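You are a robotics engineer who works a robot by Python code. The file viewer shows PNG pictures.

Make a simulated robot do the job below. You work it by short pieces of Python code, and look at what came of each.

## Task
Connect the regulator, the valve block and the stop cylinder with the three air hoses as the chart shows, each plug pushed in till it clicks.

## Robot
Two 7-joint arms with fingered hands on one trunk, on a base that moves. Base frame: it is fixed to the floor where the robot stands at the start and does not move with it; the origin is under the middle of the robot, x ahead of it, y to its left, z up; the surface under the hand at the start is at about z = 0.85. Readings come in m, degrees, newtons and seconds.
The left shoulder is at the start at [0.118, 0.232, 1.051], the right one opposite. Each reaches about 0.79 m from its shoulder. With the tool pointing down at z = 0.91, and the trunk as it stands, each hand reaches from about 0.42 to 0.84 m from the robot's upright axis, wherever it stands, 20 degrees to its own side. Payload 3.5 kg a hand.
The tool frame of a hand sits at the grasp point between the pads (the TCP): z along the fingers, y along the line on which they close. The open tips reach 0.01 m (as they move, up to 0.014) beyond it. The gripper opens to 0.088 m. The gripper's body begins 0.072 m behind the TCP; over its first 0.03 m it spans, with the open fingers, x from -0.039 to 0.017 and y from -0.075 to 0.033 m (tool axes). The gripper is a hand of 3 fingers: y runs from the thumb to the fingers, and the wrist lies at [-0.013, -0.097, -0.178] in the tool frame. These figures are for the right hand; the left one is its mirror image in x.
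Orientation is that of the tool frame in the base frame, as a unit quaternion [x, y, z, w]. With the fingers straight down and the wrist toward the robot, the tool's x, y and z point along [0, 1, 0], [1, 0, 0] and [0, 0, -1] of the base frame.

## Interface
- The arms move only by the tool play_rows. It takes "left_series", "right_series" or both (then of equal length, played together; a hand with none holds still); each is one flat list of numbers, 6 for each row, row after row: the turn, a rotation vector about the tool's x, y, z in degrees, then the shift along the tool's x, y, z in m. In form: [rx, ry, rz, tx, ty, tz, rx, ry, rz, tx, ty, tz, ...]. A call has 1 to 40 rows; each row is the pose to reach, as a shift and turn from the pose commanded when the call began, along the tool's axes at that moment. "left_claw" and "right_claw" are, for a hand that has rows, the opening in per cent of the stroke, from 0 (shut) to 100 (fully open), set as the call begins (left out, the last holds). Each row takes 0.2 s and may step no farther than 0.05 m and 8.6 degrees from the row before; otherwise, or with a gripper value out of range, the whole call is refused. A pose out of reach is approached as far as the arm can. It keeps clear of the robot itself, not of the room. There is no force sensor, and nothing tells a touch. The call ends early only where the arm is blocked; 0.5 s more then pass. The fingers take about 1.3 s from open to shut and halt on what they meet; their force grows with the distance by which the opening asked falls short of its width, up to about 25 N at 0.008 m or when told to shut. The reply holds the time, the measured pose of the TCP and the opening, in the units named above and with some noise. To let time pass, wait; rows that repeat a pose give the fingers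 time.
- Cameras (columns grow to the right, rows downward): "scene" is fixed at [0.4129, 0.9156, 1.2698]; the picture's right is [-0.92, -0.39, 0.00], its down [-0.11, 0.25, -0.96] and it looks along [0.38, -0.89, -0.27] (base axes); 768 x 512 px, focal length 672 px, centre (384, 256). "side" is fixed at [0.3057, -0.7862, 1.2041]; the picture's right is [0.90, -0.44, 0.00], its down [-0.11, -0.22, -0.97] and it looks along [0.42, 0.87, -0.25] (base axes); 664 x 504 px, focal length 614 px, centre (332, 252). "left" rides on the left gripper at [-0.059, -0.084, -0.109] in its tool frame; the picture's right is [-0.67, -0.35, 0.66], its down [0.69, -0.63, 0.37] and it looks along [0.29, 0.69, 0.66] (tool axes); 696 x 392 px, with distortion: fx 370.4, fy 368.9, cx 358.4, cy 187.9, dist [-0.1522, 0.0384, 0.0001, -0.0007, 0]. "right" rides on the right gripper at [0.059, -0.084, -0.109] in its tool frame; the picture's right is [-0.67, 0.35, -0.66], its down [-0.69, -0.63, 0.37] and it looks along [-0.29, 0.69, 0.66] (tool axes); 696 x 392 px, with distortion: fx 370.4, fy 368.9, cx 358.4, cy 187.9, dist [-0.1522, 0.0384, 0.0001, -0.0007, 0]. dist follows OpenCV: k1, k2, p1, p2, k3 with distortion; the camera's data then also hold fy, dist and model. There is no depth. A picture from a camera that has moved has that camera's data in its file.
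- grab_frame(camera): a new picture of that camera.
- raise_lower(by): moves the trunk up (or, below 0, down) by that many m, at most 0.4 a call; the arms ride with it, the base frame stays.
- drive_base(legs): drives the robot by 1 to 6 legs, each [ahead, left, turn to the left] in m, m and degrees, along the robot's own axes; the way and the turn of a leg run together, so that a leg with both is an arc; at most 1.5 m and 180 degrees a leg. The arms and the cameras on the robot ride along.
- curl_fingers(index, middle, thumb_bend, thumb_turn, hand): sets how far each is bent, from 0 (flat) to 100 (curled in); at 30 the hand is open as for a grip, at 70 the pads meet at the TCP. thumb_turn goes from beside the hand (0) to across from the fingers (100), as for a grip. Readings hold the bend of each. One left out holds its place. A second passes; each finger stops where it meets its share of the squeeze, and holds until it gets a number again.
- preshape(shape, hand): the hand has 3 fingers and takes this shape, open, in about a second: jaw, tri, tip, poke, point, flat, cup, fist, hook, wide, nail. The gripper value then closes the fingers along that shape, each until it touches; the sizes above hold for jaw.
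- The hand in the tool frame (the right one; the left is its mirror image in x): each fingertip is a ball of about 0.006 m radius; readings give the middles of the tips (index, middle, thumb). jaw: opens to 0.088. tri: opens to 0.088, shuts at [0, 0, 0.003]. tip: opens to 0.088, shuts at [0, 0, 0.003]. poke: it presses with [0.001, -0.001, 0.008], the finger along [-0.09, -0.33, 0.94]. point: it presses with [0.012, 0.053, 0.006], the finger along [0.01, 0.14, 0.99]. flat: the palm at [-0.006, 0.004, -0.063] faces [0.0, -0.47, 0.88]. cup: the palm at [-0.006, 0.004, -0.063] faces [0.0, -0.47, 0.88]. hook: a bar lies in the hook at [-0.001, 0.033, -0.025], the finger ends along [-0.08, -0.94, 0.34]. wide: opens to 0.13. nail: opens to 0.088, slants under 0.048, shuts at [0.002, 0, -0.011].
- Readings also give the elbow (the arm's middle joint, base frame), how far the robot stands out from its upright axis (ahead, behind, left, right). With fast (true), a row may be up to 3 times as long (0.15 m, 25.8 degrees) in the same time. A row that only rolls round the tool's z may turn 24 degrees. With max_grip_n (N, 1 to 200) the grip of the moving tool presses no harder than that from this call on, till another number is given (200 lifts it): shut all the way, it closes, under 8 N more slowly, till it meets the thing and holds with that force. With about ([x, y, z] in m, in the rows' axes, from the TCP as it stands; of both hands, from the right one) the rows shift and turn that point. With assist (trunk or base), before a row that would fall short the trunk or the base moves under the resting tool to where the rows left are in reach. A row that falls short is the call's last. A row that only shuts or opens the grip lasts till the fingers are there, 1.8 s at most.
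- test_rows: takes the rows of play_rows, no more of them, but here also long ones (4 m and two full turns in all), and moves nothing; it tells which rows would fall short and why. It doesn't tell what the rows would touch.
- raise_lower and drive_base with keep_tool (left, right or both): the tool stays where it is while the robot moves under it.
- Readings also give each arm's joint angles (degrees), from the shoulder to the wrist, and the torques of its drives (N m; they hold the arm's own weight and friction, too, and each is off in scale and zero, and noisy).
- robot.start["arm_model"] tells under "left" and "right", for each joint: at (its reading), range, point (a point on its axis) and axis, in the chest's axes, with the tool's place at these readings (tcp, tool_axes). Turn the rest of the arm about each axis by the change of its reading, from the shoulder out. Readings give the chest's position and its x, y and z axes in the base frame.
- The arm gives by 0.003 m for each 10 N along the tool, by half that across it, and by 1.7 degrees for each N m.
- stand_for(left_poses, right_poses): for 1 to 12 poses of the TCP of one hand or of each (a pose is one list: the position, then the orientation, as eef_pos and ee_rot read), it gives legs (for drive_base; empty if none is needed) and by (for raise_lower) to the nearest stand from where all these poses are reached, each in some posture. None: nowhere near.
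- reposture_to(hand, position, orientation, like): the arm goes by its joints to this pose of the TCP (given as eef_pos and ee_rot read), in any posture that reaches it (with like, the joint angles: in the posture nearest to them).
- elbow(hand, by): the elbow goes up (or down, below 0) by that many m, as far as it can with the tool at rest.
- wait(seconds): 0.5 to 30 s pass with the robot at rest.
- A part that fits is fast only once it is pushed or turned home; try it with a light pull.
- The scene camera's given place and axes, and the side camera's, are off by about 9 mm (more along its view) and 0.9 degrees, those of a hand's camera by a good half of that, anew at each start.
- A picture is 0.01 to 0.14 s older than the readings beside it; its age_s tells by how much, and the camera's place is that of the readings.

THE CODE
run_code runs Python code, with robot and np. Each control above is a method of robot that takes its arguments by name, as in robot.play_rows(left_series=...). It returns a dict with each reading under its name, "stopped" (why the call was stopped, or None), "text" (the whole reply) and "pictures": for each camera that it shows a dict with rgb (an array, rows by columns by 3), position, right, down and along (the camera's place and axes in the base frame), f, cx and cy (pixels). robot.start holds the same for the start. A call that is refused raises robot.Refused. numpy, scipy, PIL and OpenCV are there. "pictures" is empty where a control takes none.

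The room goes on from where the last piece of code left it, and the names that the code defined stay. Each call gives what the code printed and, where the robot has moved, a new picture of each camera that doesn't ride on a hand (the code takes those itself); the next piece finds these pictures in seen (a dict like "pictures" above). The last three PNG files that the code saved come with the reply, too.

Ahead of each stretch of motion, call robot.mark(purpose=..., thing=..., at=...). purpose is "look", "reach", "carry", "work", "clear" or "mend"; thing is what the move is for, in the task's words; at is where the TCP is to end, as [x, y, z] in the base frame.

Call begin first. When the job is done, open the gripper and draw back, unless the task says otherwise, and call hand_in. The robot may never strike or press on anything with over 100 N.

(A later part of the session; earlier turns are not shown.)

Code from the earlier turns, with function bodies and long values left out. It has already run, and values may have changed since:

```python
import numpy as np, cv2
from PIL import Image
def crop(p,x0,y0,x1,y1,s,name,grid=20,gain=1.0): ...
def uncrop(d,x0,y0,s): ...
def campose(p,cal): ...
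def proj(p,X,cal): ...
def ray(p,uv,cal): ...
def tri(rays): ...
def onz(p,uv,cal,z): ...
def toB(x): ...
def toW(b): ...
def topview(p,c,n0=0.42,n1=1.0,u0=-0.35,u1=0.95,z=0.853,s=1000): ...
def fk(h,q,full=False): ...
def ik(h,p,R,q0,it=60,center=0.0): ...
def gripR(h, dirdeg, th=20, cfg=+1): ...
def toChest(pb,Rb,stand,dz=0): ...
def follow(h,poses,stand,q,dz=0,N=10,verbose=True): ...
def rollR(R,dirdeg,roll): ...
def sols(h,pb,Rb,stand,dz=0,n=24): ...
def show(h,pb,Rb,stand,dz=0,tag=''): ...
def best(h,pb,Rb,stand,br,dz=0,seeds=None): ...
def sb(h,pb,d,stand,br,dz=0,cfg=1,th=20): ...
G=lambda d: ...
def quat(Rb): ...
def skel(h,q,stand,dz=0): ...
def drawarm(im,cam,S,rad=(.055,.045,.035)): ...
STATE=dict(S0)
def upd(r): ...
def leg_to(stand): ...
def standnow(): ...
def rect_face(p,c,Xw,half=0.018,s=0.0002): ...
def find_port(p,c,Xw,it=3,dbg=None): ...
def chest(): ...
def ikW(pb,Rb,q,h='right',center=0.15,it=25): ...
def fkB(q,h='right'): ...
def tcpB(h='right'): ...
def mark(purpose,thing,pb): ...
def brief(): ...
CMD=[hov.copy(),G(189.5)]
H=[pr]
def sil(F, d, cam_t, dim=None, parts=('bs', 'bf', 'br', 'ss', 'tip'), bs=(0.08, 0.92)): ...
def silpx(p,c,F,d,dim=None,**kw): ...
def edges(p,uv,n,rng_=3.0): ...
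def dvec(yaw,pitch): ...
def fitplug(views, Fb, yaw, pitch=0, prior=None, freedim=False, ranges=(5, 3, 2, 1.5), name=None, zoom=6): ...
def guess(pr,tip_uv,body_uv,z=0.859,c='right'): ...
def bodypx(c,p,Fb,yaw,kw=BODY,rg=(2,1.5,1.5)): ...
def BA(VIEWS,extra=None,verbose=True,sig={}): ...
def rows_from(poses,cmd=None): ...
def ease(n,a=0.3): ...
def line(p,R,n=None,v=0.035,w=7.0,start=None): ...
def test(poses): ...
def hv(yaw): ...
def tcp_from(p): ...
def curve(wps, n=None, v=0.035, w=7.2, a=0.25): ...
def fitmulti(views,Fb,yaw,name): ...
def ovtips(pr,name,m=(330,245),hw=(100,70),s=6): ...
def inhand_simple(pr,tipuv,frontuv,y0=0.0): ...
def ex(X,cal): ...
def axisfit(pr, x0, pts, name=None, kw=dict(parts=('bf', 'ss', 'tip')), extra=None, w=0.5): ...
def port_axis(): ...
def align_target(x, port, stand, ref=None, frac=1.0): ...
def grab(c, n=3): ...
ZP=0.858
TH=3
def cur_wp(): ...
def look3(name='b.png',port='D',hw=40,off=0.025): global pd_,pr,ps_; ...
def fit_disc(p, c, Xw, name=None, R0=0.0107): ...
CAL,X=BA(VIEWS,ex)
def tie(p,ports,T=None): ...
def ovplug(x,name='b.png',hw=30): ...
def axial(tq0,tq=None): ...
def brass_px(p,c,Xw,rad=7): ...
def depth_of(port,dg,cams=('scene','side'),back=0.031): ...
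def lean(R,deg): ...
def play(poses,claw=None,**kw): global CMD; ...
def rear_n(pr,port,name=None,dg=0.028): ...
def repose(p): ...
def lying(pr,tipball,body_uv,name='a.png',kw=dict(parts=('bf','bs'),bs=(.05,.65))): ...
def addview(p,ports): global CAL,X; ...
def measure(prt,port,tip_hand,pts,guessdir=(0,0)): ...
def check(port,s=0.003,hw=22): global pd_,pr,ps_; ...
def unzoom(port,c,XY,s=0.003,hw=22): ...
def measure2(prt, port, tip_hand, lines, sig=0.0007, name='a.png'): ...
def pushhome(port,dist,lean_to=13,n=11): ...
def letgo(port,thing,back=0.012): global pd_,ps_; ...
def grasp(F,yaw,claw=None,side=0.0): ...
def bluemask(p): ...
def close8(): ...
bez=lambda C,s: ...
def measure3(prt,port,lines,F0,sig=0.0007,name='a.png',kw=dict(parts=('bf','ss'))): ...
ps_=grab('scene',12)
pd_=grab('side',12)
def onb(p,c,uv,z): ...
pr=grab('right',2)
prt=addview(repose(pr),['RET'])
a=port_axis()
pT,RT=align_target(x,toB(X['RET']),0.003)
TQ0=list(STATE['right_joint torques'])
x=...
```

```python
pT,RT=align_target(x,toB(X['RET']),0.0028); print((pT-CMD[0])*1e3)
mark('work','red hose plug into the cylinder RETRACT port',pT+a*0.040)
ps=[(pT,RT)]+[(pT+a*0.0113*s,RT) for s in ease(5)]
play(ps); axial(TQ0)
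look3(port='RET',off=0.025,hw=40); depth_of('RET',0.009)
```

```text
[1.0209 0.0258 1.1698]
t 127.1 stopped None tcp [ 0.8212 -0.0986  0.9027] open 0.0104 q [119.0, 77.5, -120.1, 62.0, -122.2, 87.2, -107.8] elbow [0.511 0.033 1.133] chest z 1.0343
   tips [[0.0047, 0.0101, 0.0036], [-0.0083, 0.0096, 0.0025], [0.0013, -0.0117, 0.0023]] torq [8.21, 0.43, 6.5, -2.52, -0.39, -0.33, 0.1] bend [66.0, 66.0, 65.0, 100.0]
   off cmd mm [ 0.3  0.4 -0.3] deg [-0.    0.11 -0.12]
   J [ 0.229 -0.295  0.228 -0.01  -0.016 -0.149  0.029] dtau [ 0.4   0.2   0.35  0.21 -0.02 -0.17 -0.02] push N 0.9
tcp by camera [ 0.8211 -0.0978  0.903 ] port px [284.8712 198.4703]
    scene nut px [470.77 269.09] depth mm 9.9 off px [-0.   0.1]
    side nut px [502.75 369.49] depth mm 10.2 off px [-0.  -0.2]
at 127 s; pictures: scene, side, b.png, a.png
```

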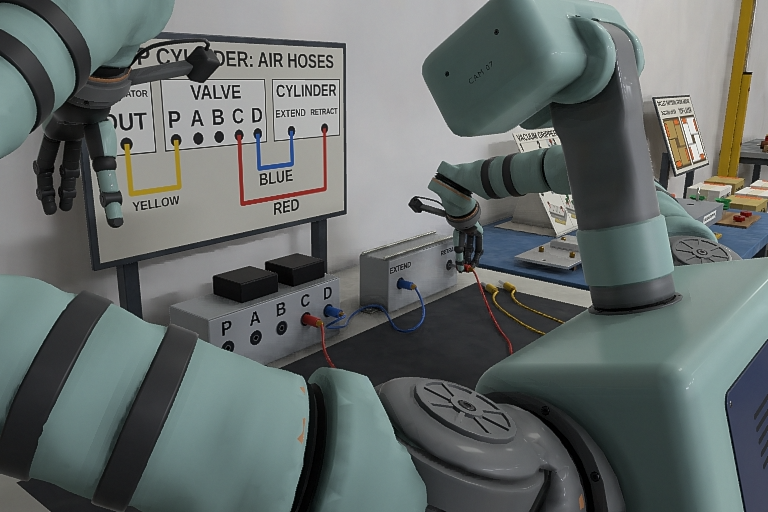

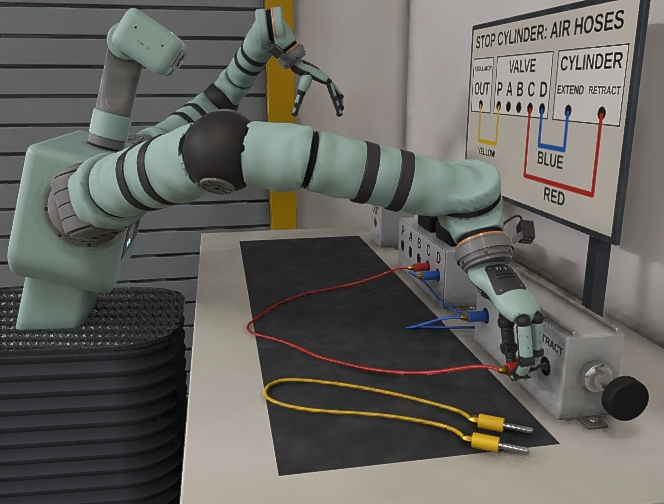

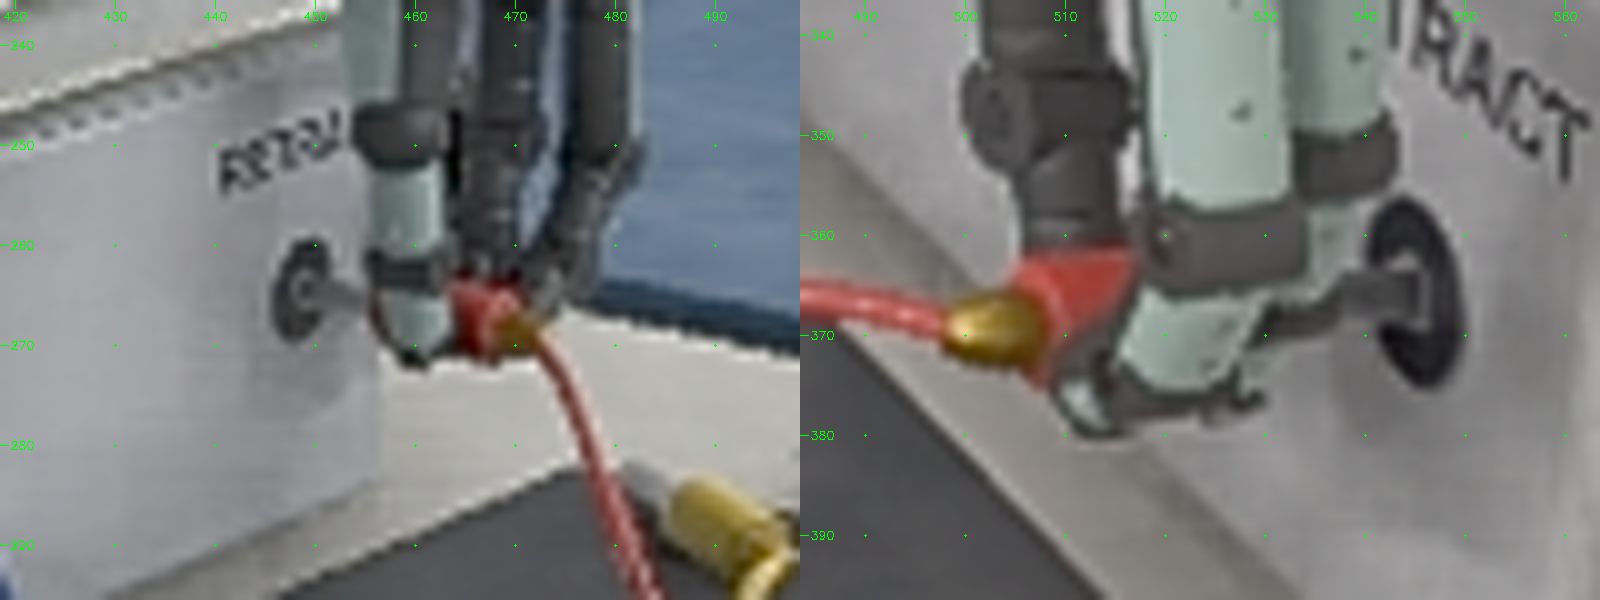

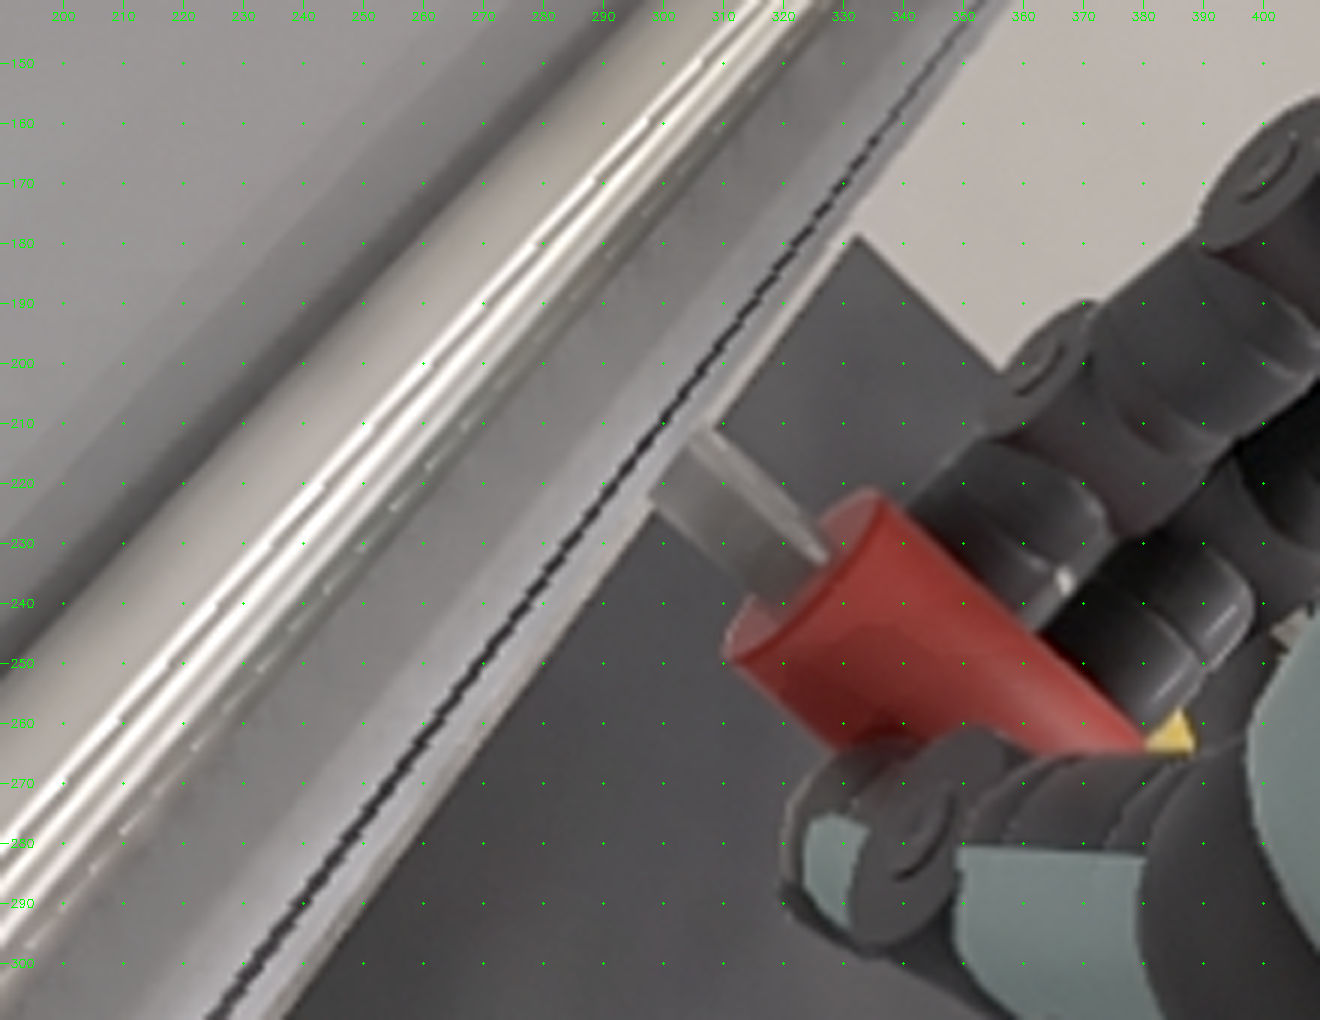

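```python
print(cur_wp())
pushhome('RET',0.030)
look3(port='RET',off=0.02,hw=40); depth_of('RET',0.03)
```

```text
[np.float64(0.8209114775890812), np.float64(-0.09902595714050086), np.float64(0.9030405308057301), np.float64(2.5172238232444046), np.float64(4.037485745270836)]
t 129.7 stopped None tcp [ 0.8464 -0.1007  0.9033] open 0.0076 q [115.9, 77.4, -116.4, 61.1, -122.4, 79.4, -99.5] elbow [0.508 0.03  1.127] chest z 1.0348
   tips [[0.0033, 0.0085, 0.0029], [-0.0097, 0.0101, 0.0032], [-0.0034, -0.0116, 0.0018]] torq [11.61, -2.98, 12.31, -3.62, -1.17, -3.66, 0.52] bend [68.0, 68.0, 65.0, 100.0]
   off cmd mm [-4.5 -1.9  0.3] deg [ 0.14  0.62 -0.18]
   J [ 0.229 -0.298  0.22   0.001 -0.016 -0.149  0.028] dtau [ 3.8  -3.21  6.16 -0.89 -0.8  -3.5   0.4 ] push N 22.0
tcp by camera [ 0.8446 -0.0993  0.9028] port px [325.1681 243.1245]
    scene nut px [462.14 267.29] depth mm 29.6 off px [-0.   0.1]
    side nut px [520.44 368.22] depth mm 31.3 off px [-0.  -0.4]
at 130 s; pictures: scene, side, b.png, a.png
```

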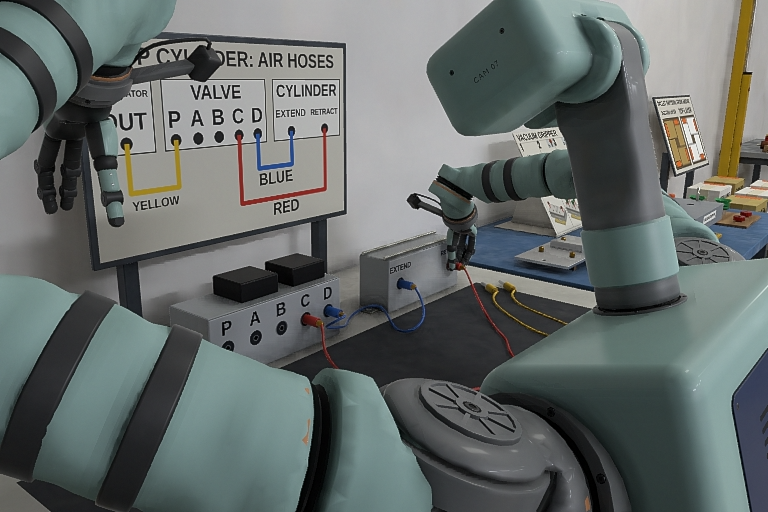

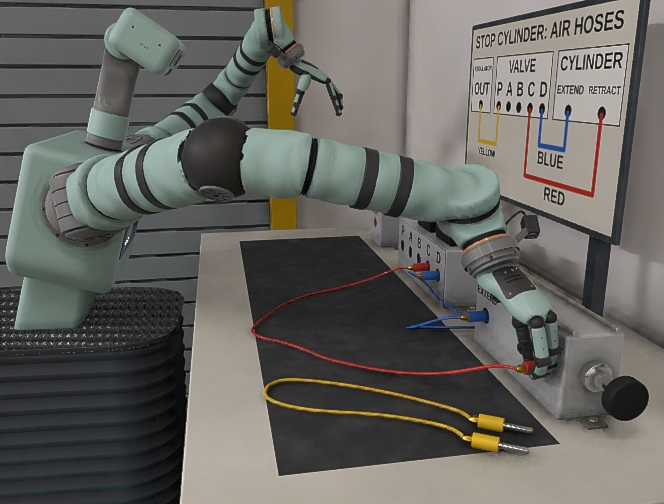

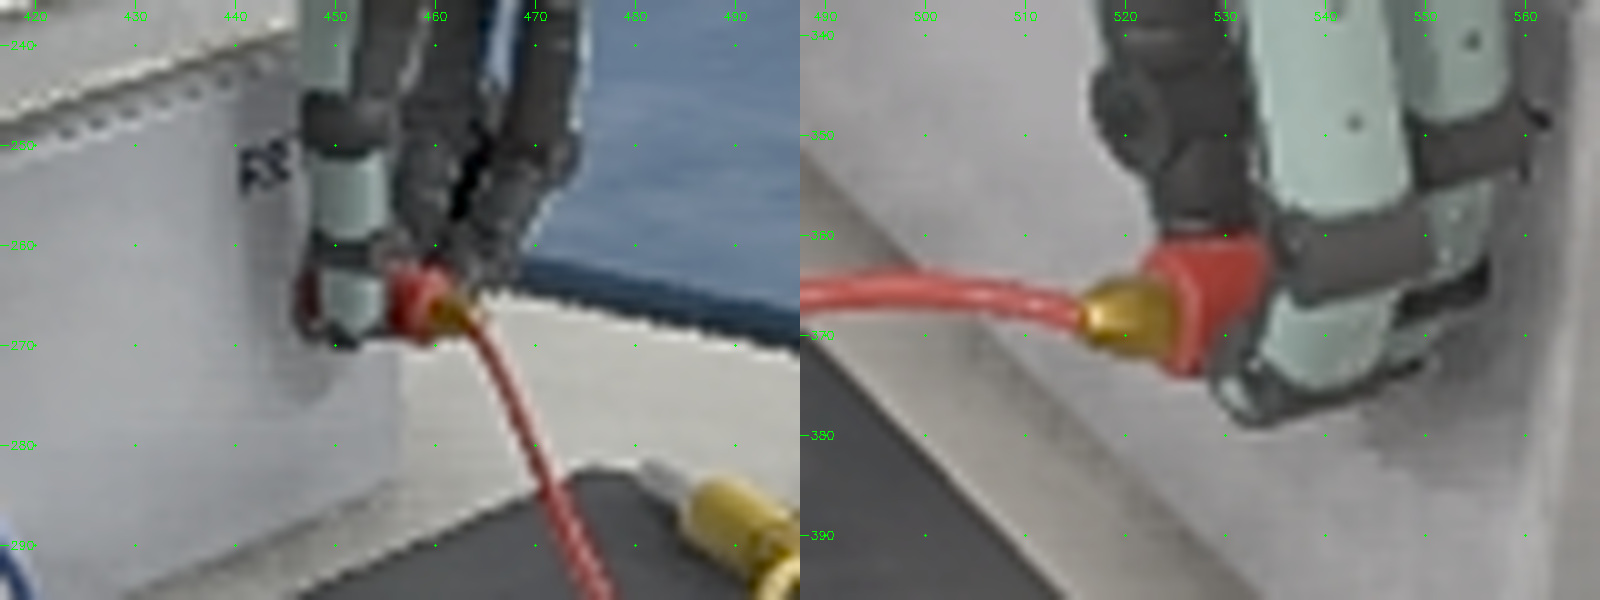

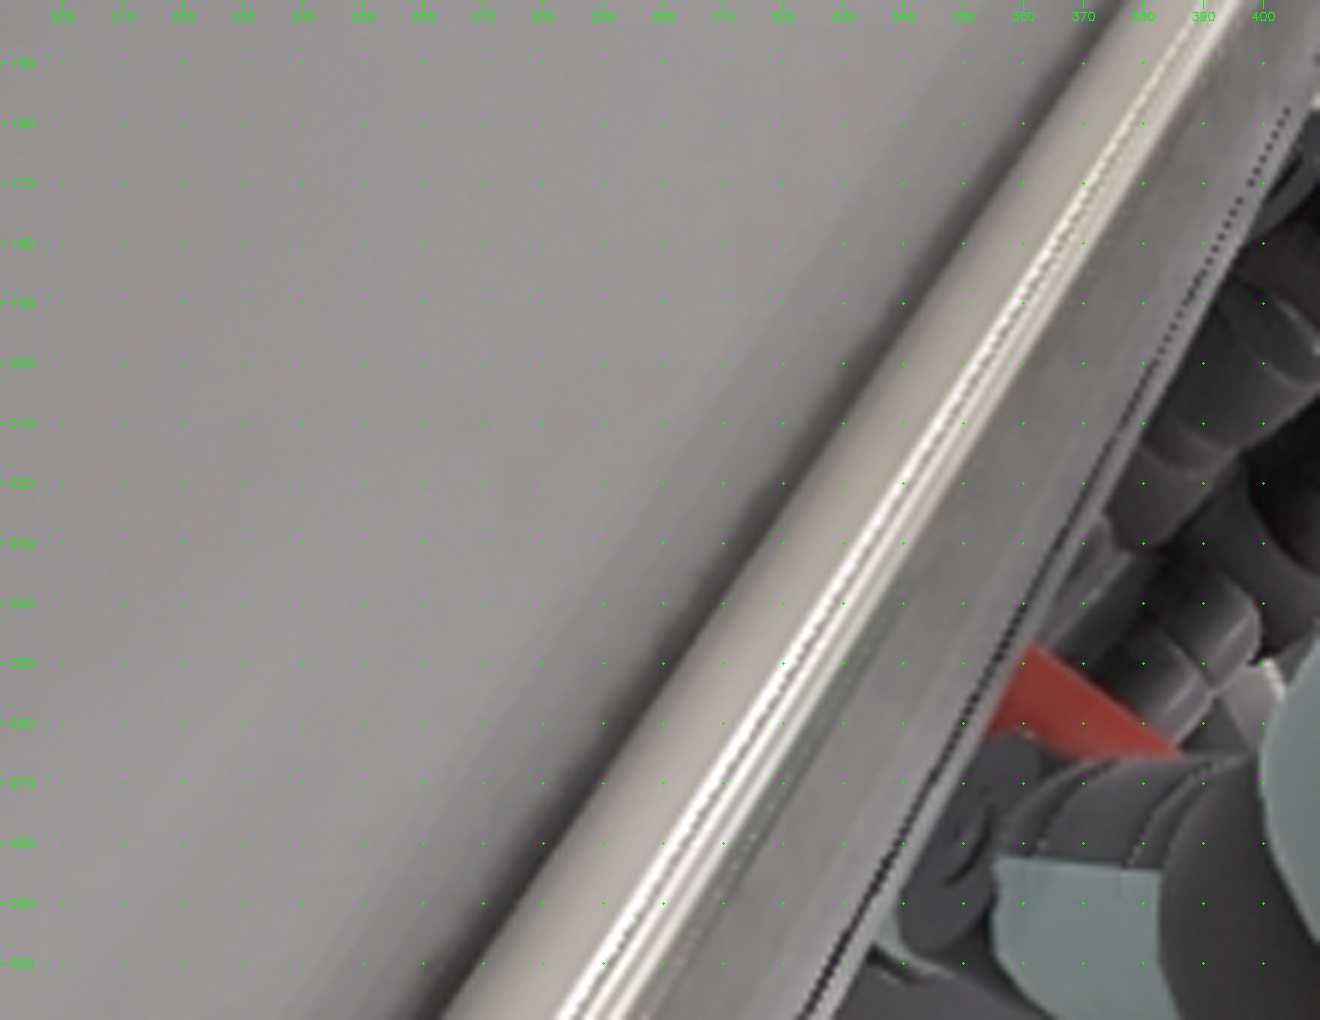

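```python
letgo('RET','red hose plug in the cylinder RETRACT port',back=0.0098)
crop(pd_,505,345,565,390,16,'c.png',grid=10,gain=1.4);
```

```text
t 130.7 stopped None tcp [ 0.8439 -0.0994  0.9022] open 0.0077 q [117.1, 79.5, -116.7, 64.6, -123.9, 79.5, -98.0] elbow [0.5   0.024 1.131] chest z 1.0333
   tips [[0.0033, 0.0085, 0.0029], [-0.0097, 0.0101, 0.0032], [-0.0007, -0.0117, 0.0021]] torq [8.12, 1.77, 6.09, -2.08, -0.19, 0.25, 0.04] bend [67.0, 67.0, 65.0, 100.0]
   off cmd mm [ 2.8 -0.5 -0.8] deg [0.01 0.37 0.26]
   J [ 0.228 -0.297  0.224 -0.003 -0.021 -0.149  0.028] dtau [ 0.31  1.54 -0.06  0.65  0.18  0.41 -0.08] push N -2.8
    scene nut px [462.07 267.61] depth mm 29.6 off px [ 0.  -0.2]
    side nut px [519.95 367.93] depth mm 30.8 off px [-0.  -0.1]
t 132.8 stopped None tcp [ 0.8177 -0.0974  0.9107] open 0.0287 q [120.8, 85.2, -118.0, 73.4, -127.8, 82.1, -96.3] elbow [0.474 0.008 1.14 ] chest z 1.0339
   tips [[0.0056, 0.0199, 0.0028], [-0.0096, 0.0186, 0.0027], [0.0002, -0.0211, 0.0021]] torq [6.94, 0.58, 7.27, -2.17, -0.29, -0.19, 0.05] bend [58.0, 58.0, 57.0, 100.0]
   off cmd mm [ 1.1  0.5 -1.7] deg [0.06 0.14 0.16]
tcp by camera [ 0.8165 -0.0966  0.9111] port px [266.8225 205.3384]
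   body front by its rear rim [ 0.856  -0.0979  0.9003] depth mm 29.4
at 133 s; pictures: scene, side, b.png, a.png, c.png
```

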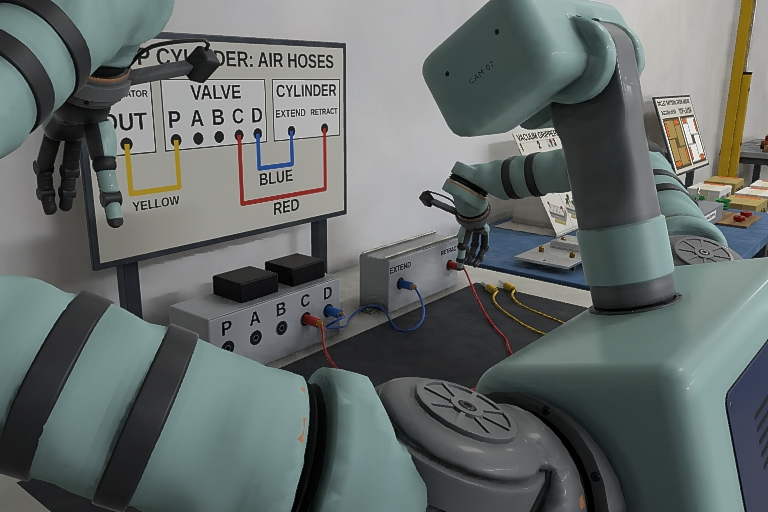

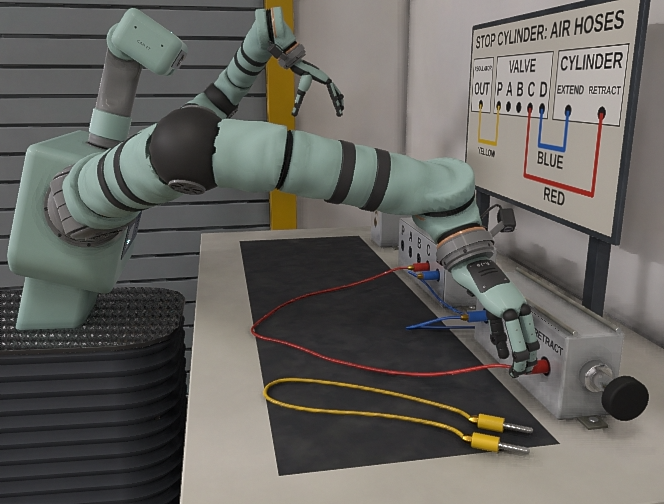

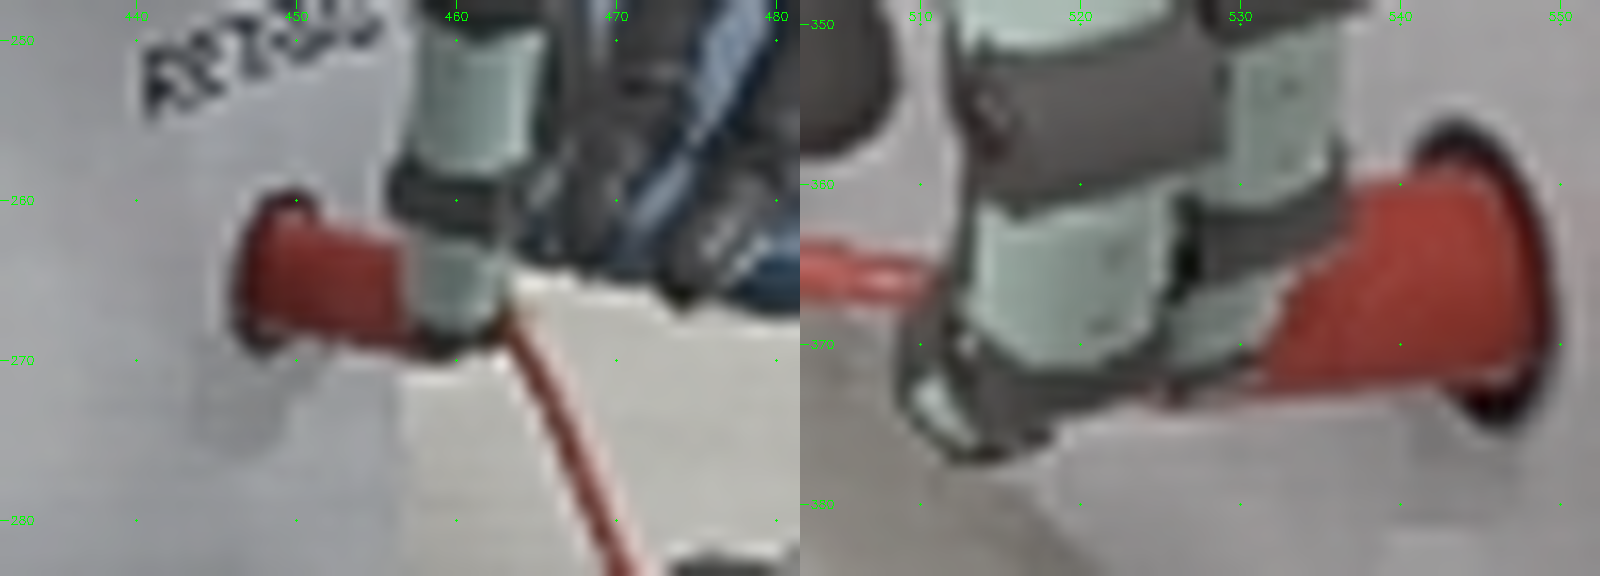

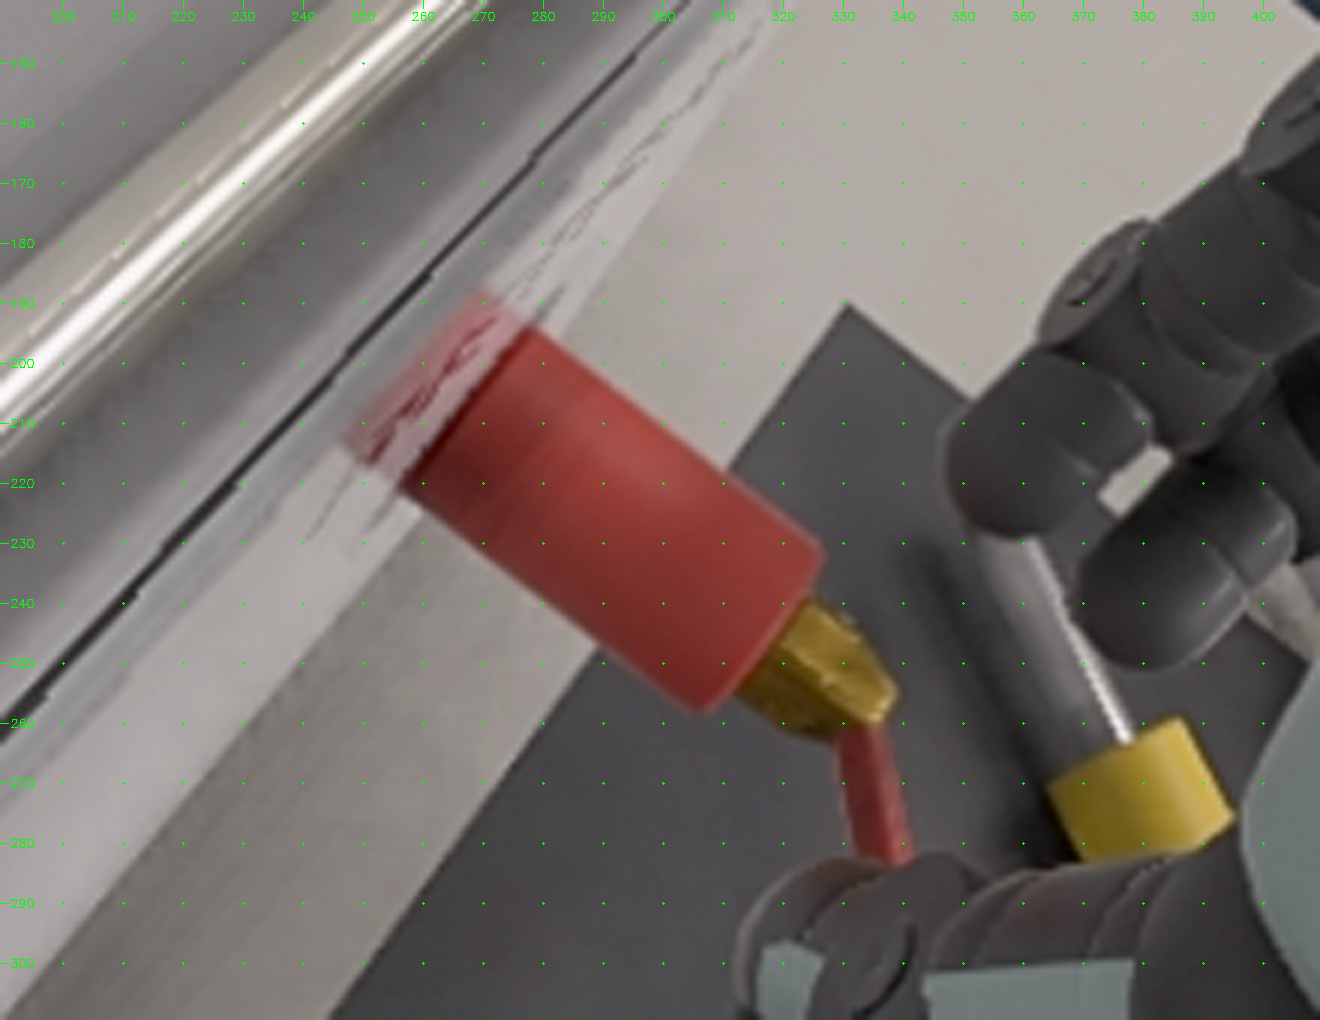

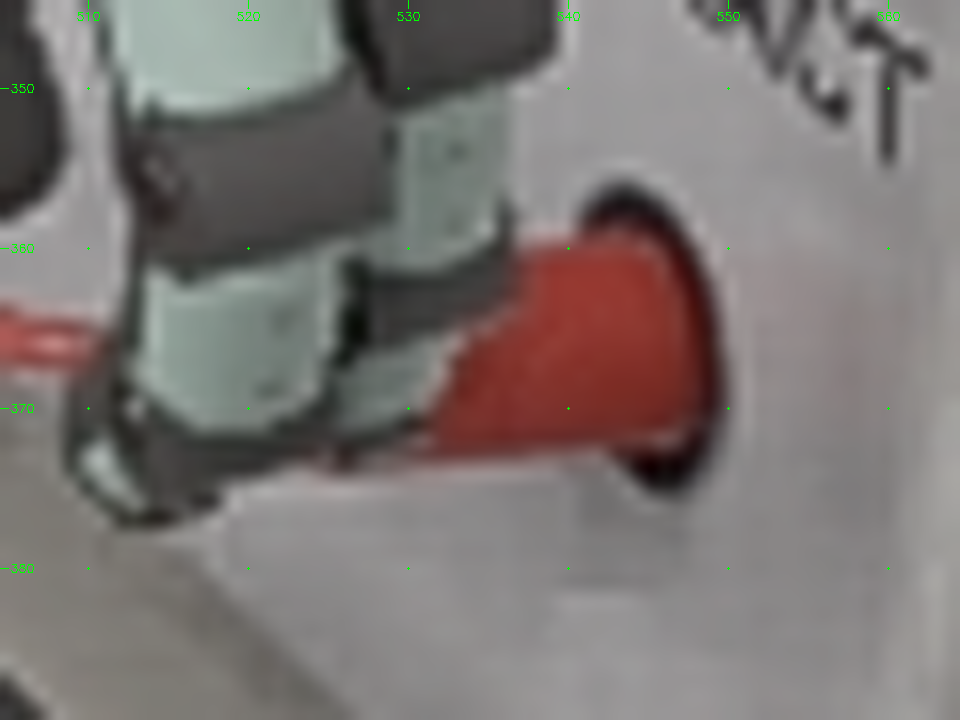

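```python
pd_=grab('side',8); ps_=grab('scene',8); pl=grab('left',2)
crop(pd_,235,255,565,465,5,'a.png',grid=20,gain=1.5)
crop(ps_,290,240,600,400,5,'b.png',grid=20,gain=1.5)
Image.fromarray(pl['rgb']).resize((1392,784)).save('c.png'); print(toB(STATE['left_eef_pos']))
```

```text
[0.7238 0.6961 1.1449]
at 133 s; pictures: a.png, b.png, c.png
```

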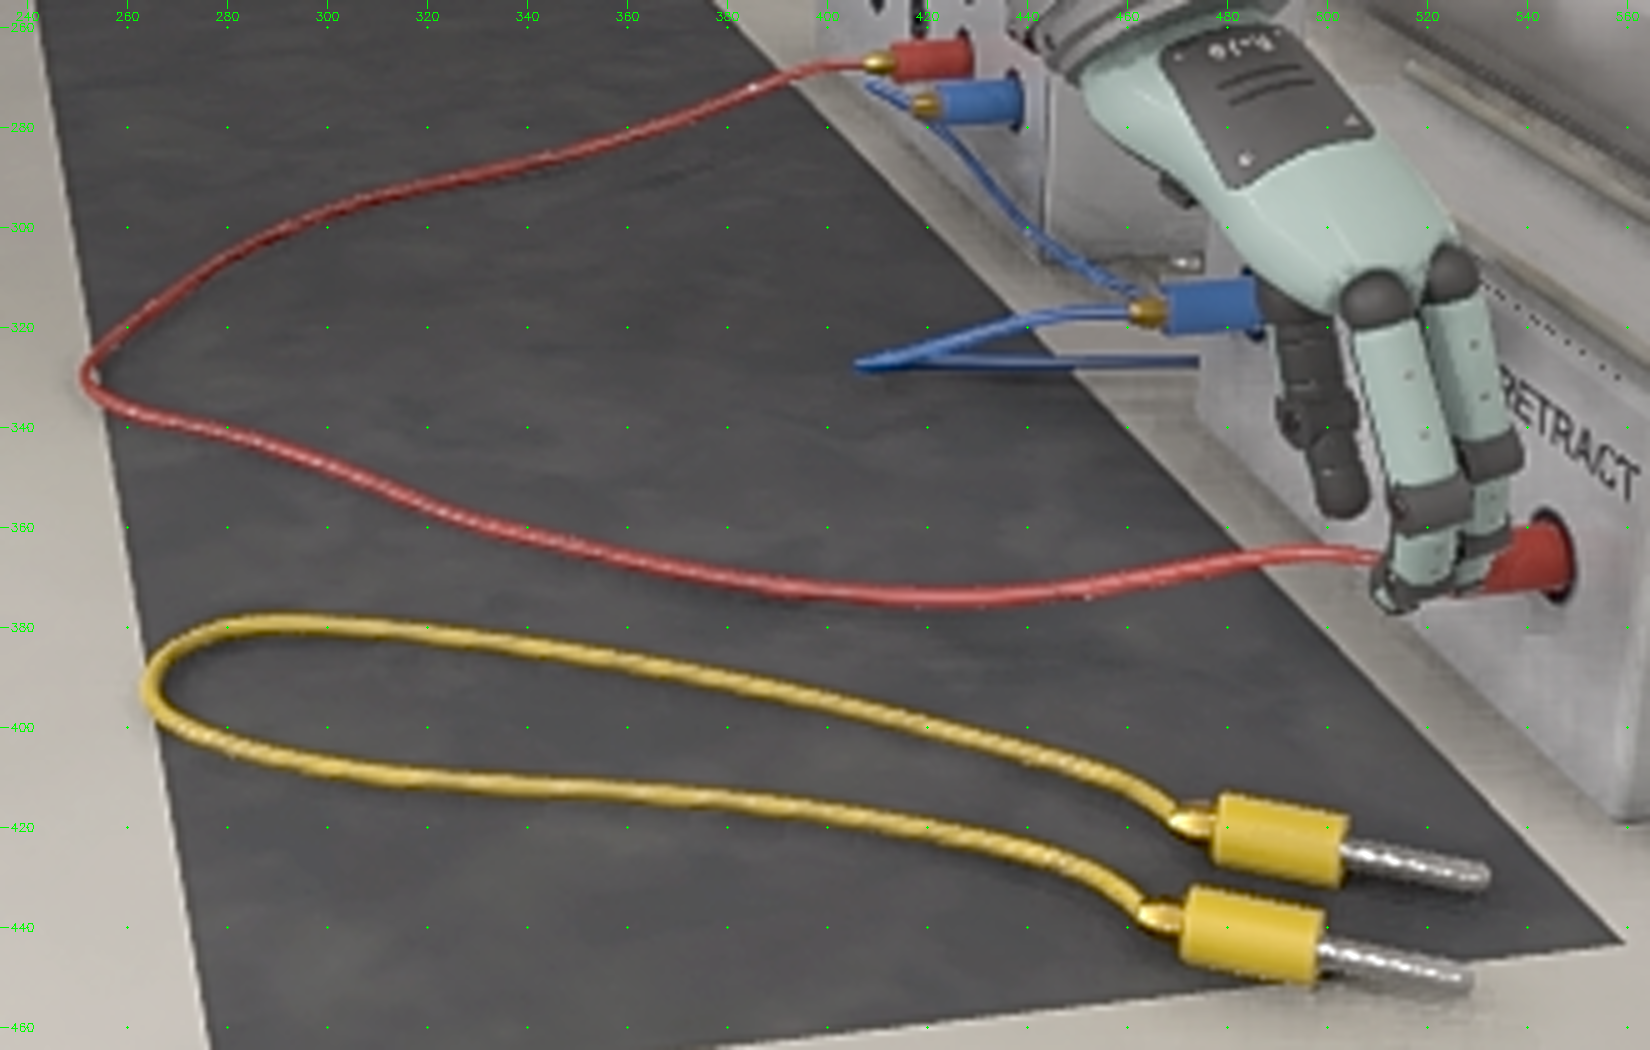

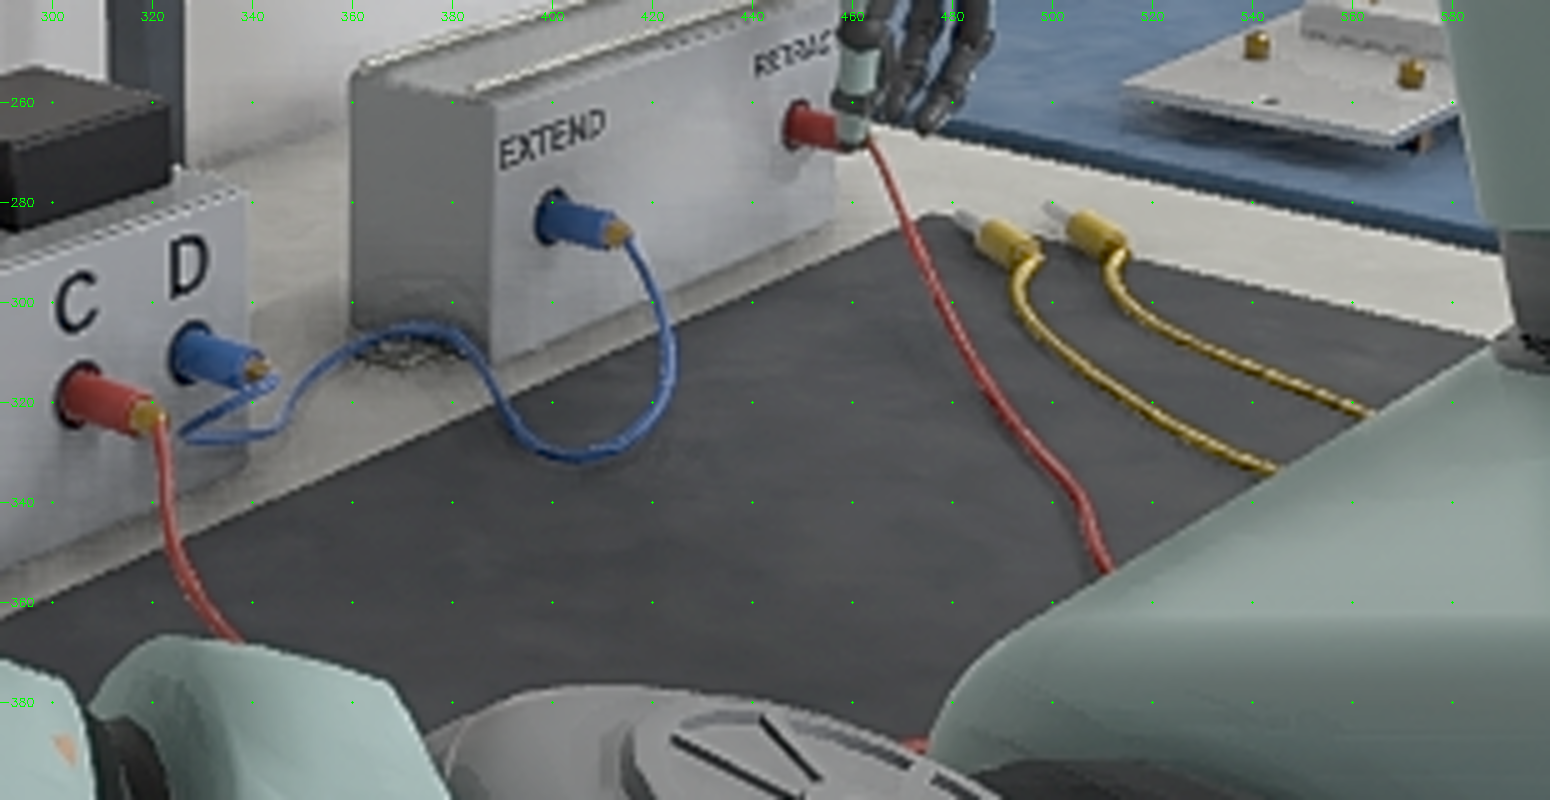

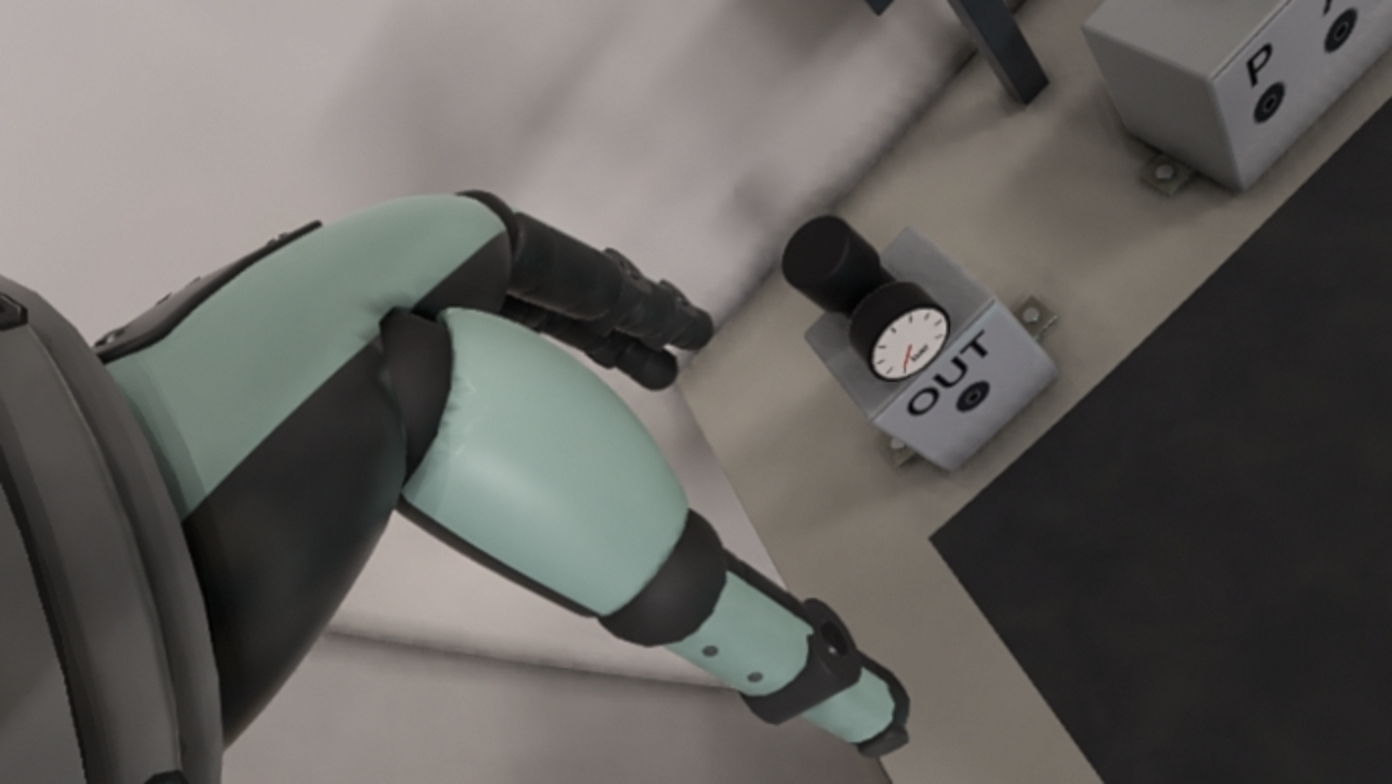

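```python
z2=lambda XY,x0,y0:np.array([x0+XY[0]/5-.5,y0+XY[1]/5-.5])
Yp=[(1170,818),(1140,793),(1090,768),(1000,743),(850,708),(700,677),(550,651),(400,630),(300,623),(220,630),(170,652),(150,685),(165,718),(220,745),(330,770),(480,784),(650,795),(800,812),(950,835),(1050,858),(1105,885),(1140,912)]
Yb=np.array([onb(pd_,'side',z2(k,235,255),0.853) for k in Yp]); Yb[0]=onb(pd_,'side',z2(Yp[0],235,255),ZP); Yb[-1]=onb(pd_,'side',z2(Yp[-1],235,255),ZP)
print('yellow length',np.linalg.norm(np.diff(Yb,axis=0),axis=1).sum(),Yb[0],Yb[-1],Yb[11])
for nm,tp,bd in(('y1',(1475,876),(1280,840)),('y2',(1460,977),(1252,934))):
    t=onb(pd_,'side',z2(tp,235,255),ZP); b=onb(pd_,'side',z2(bd,235,255),ZP); print(nm,t,b,np.degrees(np.arctan2(*(t-b)[[1,0]])))
Rs=np.array([z2(k,235,255) for k in[(1370,558),(1300,552),(1200,565),(1100,583),(1000,595),(900,596),(800,589),(700,574),(600,553),(500,528),(400,492),(300,455),(200,425),(120,408),(88,378)]])
Rc_=np.array([z2(k,290,240) for k in[(872,145),(900,205),(920,255),(945,315),(975,370),(1010,420),(1050,465),(1080,500),(1092,535),(1110,570)]])
from scipy.interpolate import interp1d
fs=interp1d(np.linspace(0,1,len(Rs)),Rs,axis=0)(np.linspace(0,1,600))
for uv in Rc_:
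    t,d=ray(ps_,uv,CAL['scene']); L=np.linspace(.6,1.3,1400); P_=t+L[:,None]*d/np.linalg.norm(d); P_=P_[(P_[:,2]>0.849)&(P_[:,2]<0.915)]
    q=proj(pd_,P_,CAL['side']); D=np.linalg.norm(q[:,None]-fs[None],axis=2).min(1); i=D.argmin(); print(toB(P_[i]).round(3),D[i].round(1))
print([onb(pd_,'side',z2(k,235,255),0.853)[:2].round(3).tolist() for k in[(400,492),(300,455),(200,425),(88,378),(140,315),(230,258),(350,202),(480,172),(600,143)]])
```

```text
yellow length 0.543031709860003 [ 0.7586 -0.1211  0.858 ] [ 0.7382 -0.1548  0.858 ] [ 0.5465 -0.0125  0.853 ]
y1 [ 0.8123 -0.1544  0.858 ] [ 0.7782 -0.1338  0.858 ] -31.124893065371435
y2 [ 0.7916 -0.188   0.858 ] [ 0.7574 -0.1664  0.858 ] -32.3183722982337
[ 0.808 -0.077  0.906] 8.2
[ 0.787 -0.065  0.889] 0.1
[ 0.768 -0.049  0.877] 0.1
[ 0.742 -0.025  0.866] 0.1
[ 0.715 -0.001  0.858] 0.1
[0.685 0.024 0.853] 0.1
[0.655 0.05  0.852] 0.1
[0.632 0.072 0.853] 0.1
[0.615 0.094 0.853] 0.1
[0.597 0.116 0.853] 0.1
[[0.622, 0.085], [0.598, 0.114], [0.572, 0.14], [0.542, 0.181], [0.561, 0.23], [0.594, 0.277], [0.641, 0.325], [0.691, 0.349], [0.74, 0.374]]
at 133 s; pictures: none, as the robot has not moved
```

```python
cw=pr['position']; print('camera',toB(cw))
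T=[]
for c,p,box in(('side',pd_,(465,185,635,355)),('scene',ps_,(350,170,520,340))):
    im=crop(p,*box,5,None,grid=10,gain=1.5); k=(proj(p,cw,CAL[c])-box[:2]+.5)*5; cv2.circle(im,tuple(k.astype(int).tolist()),4,(255,0,0),-1)
    for dz in(-0.01,-0.02,-0.03):
        k=(proj(p,cw+[0,0,dz],CAL[c])-box[:2]+.5)*5; cv2.circle(im,tuple(k.astype(int).tolist()),3,(255,255,0),-1)
    for z,col in((0.94,(0,255,255)),(0.95,(255,0,255))):
        for u in np.arange(-0.14,0.11,0.02):
            k=(proj(p,toW([0.8566,u,z]),CAL[c])-box[:2]+.5)*5; cv2.circle(im,tuple(k.astype(int).tolist()),2,col,-1)
    T.append(im)
Image.fromarray(np.hstack(T)).save('a.png')
```

```text
camera [ 0.8463 -0.0105  1.0305]
at 133 s; pictures: a.png
```

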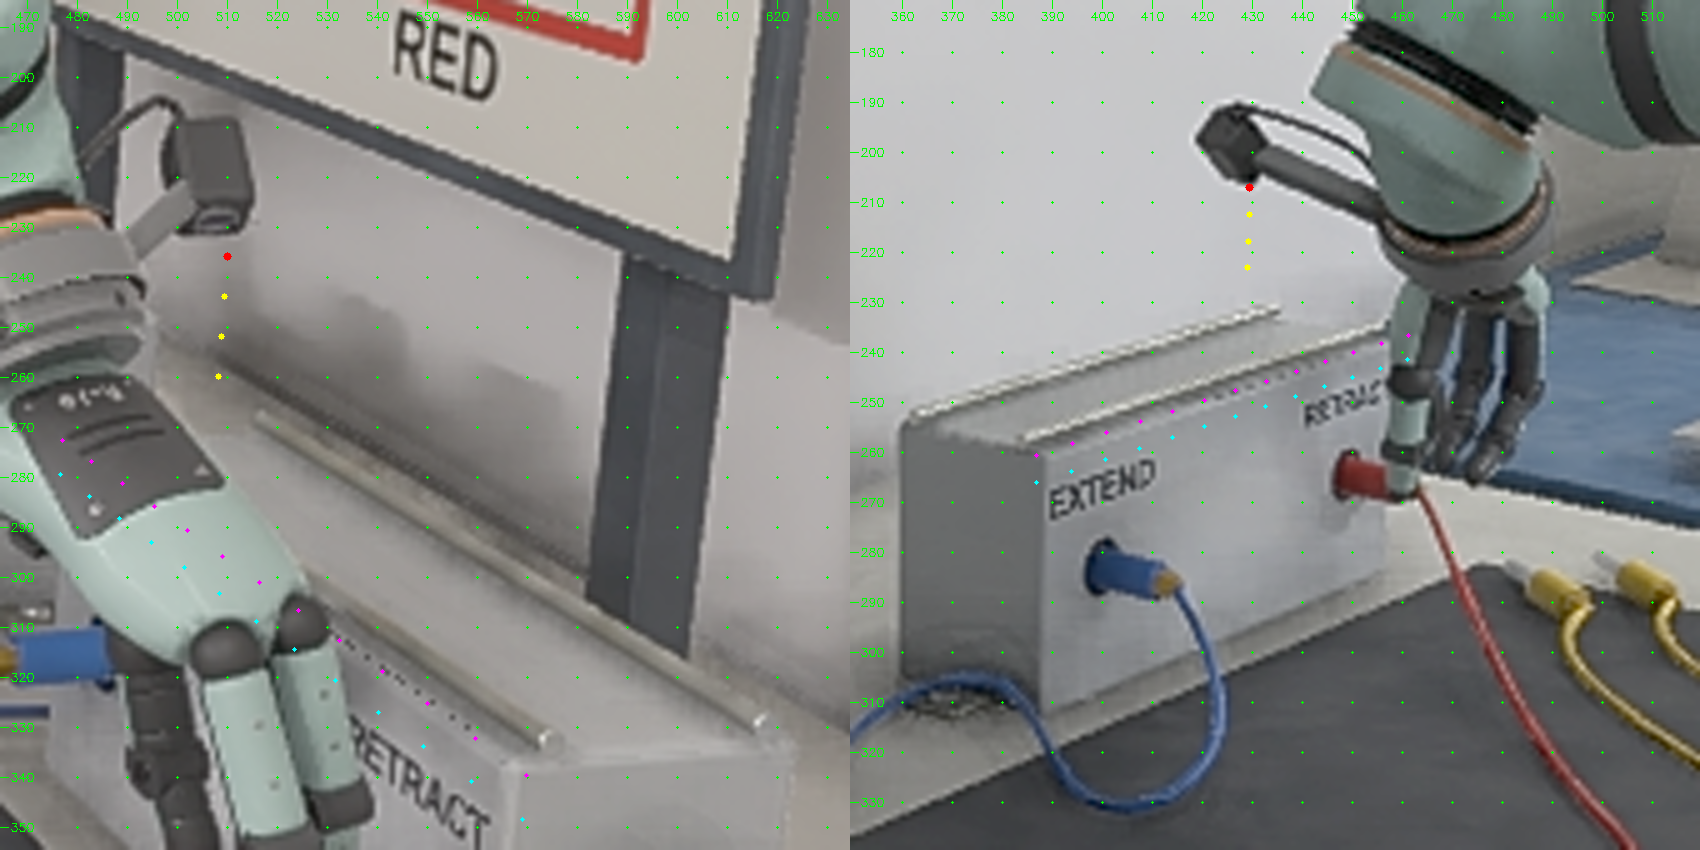

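```python
w0=cur_wp(); print(w0)
ps=curve([w0,[0.800,-0.106,0.922,w0[3]-7,10],[0.781,-0.127,0.910,-24,5],[0.7767,-0.133,0.888,-31,TH]],n=8)
t=robot.test_rows(right_series=rows_from(ps+[(np.array([0.7767,-0.133,0.859]),gripR('right',-31,TH))]))['text']; print(t)
if t.startswith('every'):
    mark('reach','first plug of the yellow hose',[0.7767,-0.133,0.8588])
    play(ps)
    pr=grab('right',3); H.append(pr); crop(pr,190,150,410,330,6,'a.png',grid=10,gain=1.4)
```

```text
[np.float64(0.8165926838943326), np.float64(-0.0978455324833548), np.float64(0.9123682640251983), np.float64(2.569272275847941), np.float64(12.993311612450592)]
every row is in reach
right fingertips at the last pose, as now bent (base frame): [[0.702, -0.353, 0.857], [0.693, -0.342, 0.856], [0.729, -0.321, 0.857]]
t 134.9 stopped None tcp [ 0.7778 -0.1323  0.8889] open 0.0287 q [113.6, 71.0, -123.1, 45.1, -120.1, 107.0, -100.7] elbow [0.534 0.048 1.115] chest z 1.034
   tips [[0.0056, 0.0199, 0.0028], [-0.0096, 0.0186, 0.0027], [0.0002, -0.0211, 0.0021]] torq [8.06, 1.84, 4.16, -3.09, -0.31, -0.05, 0.07] bend [57.0, 58.0, 57.0, 100.0]
   off cmd mm [1.1 0.7 0.9] deg [ 0.3   0.19 -0.17]
at 135 s; pictures: scene, side, a.png
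```

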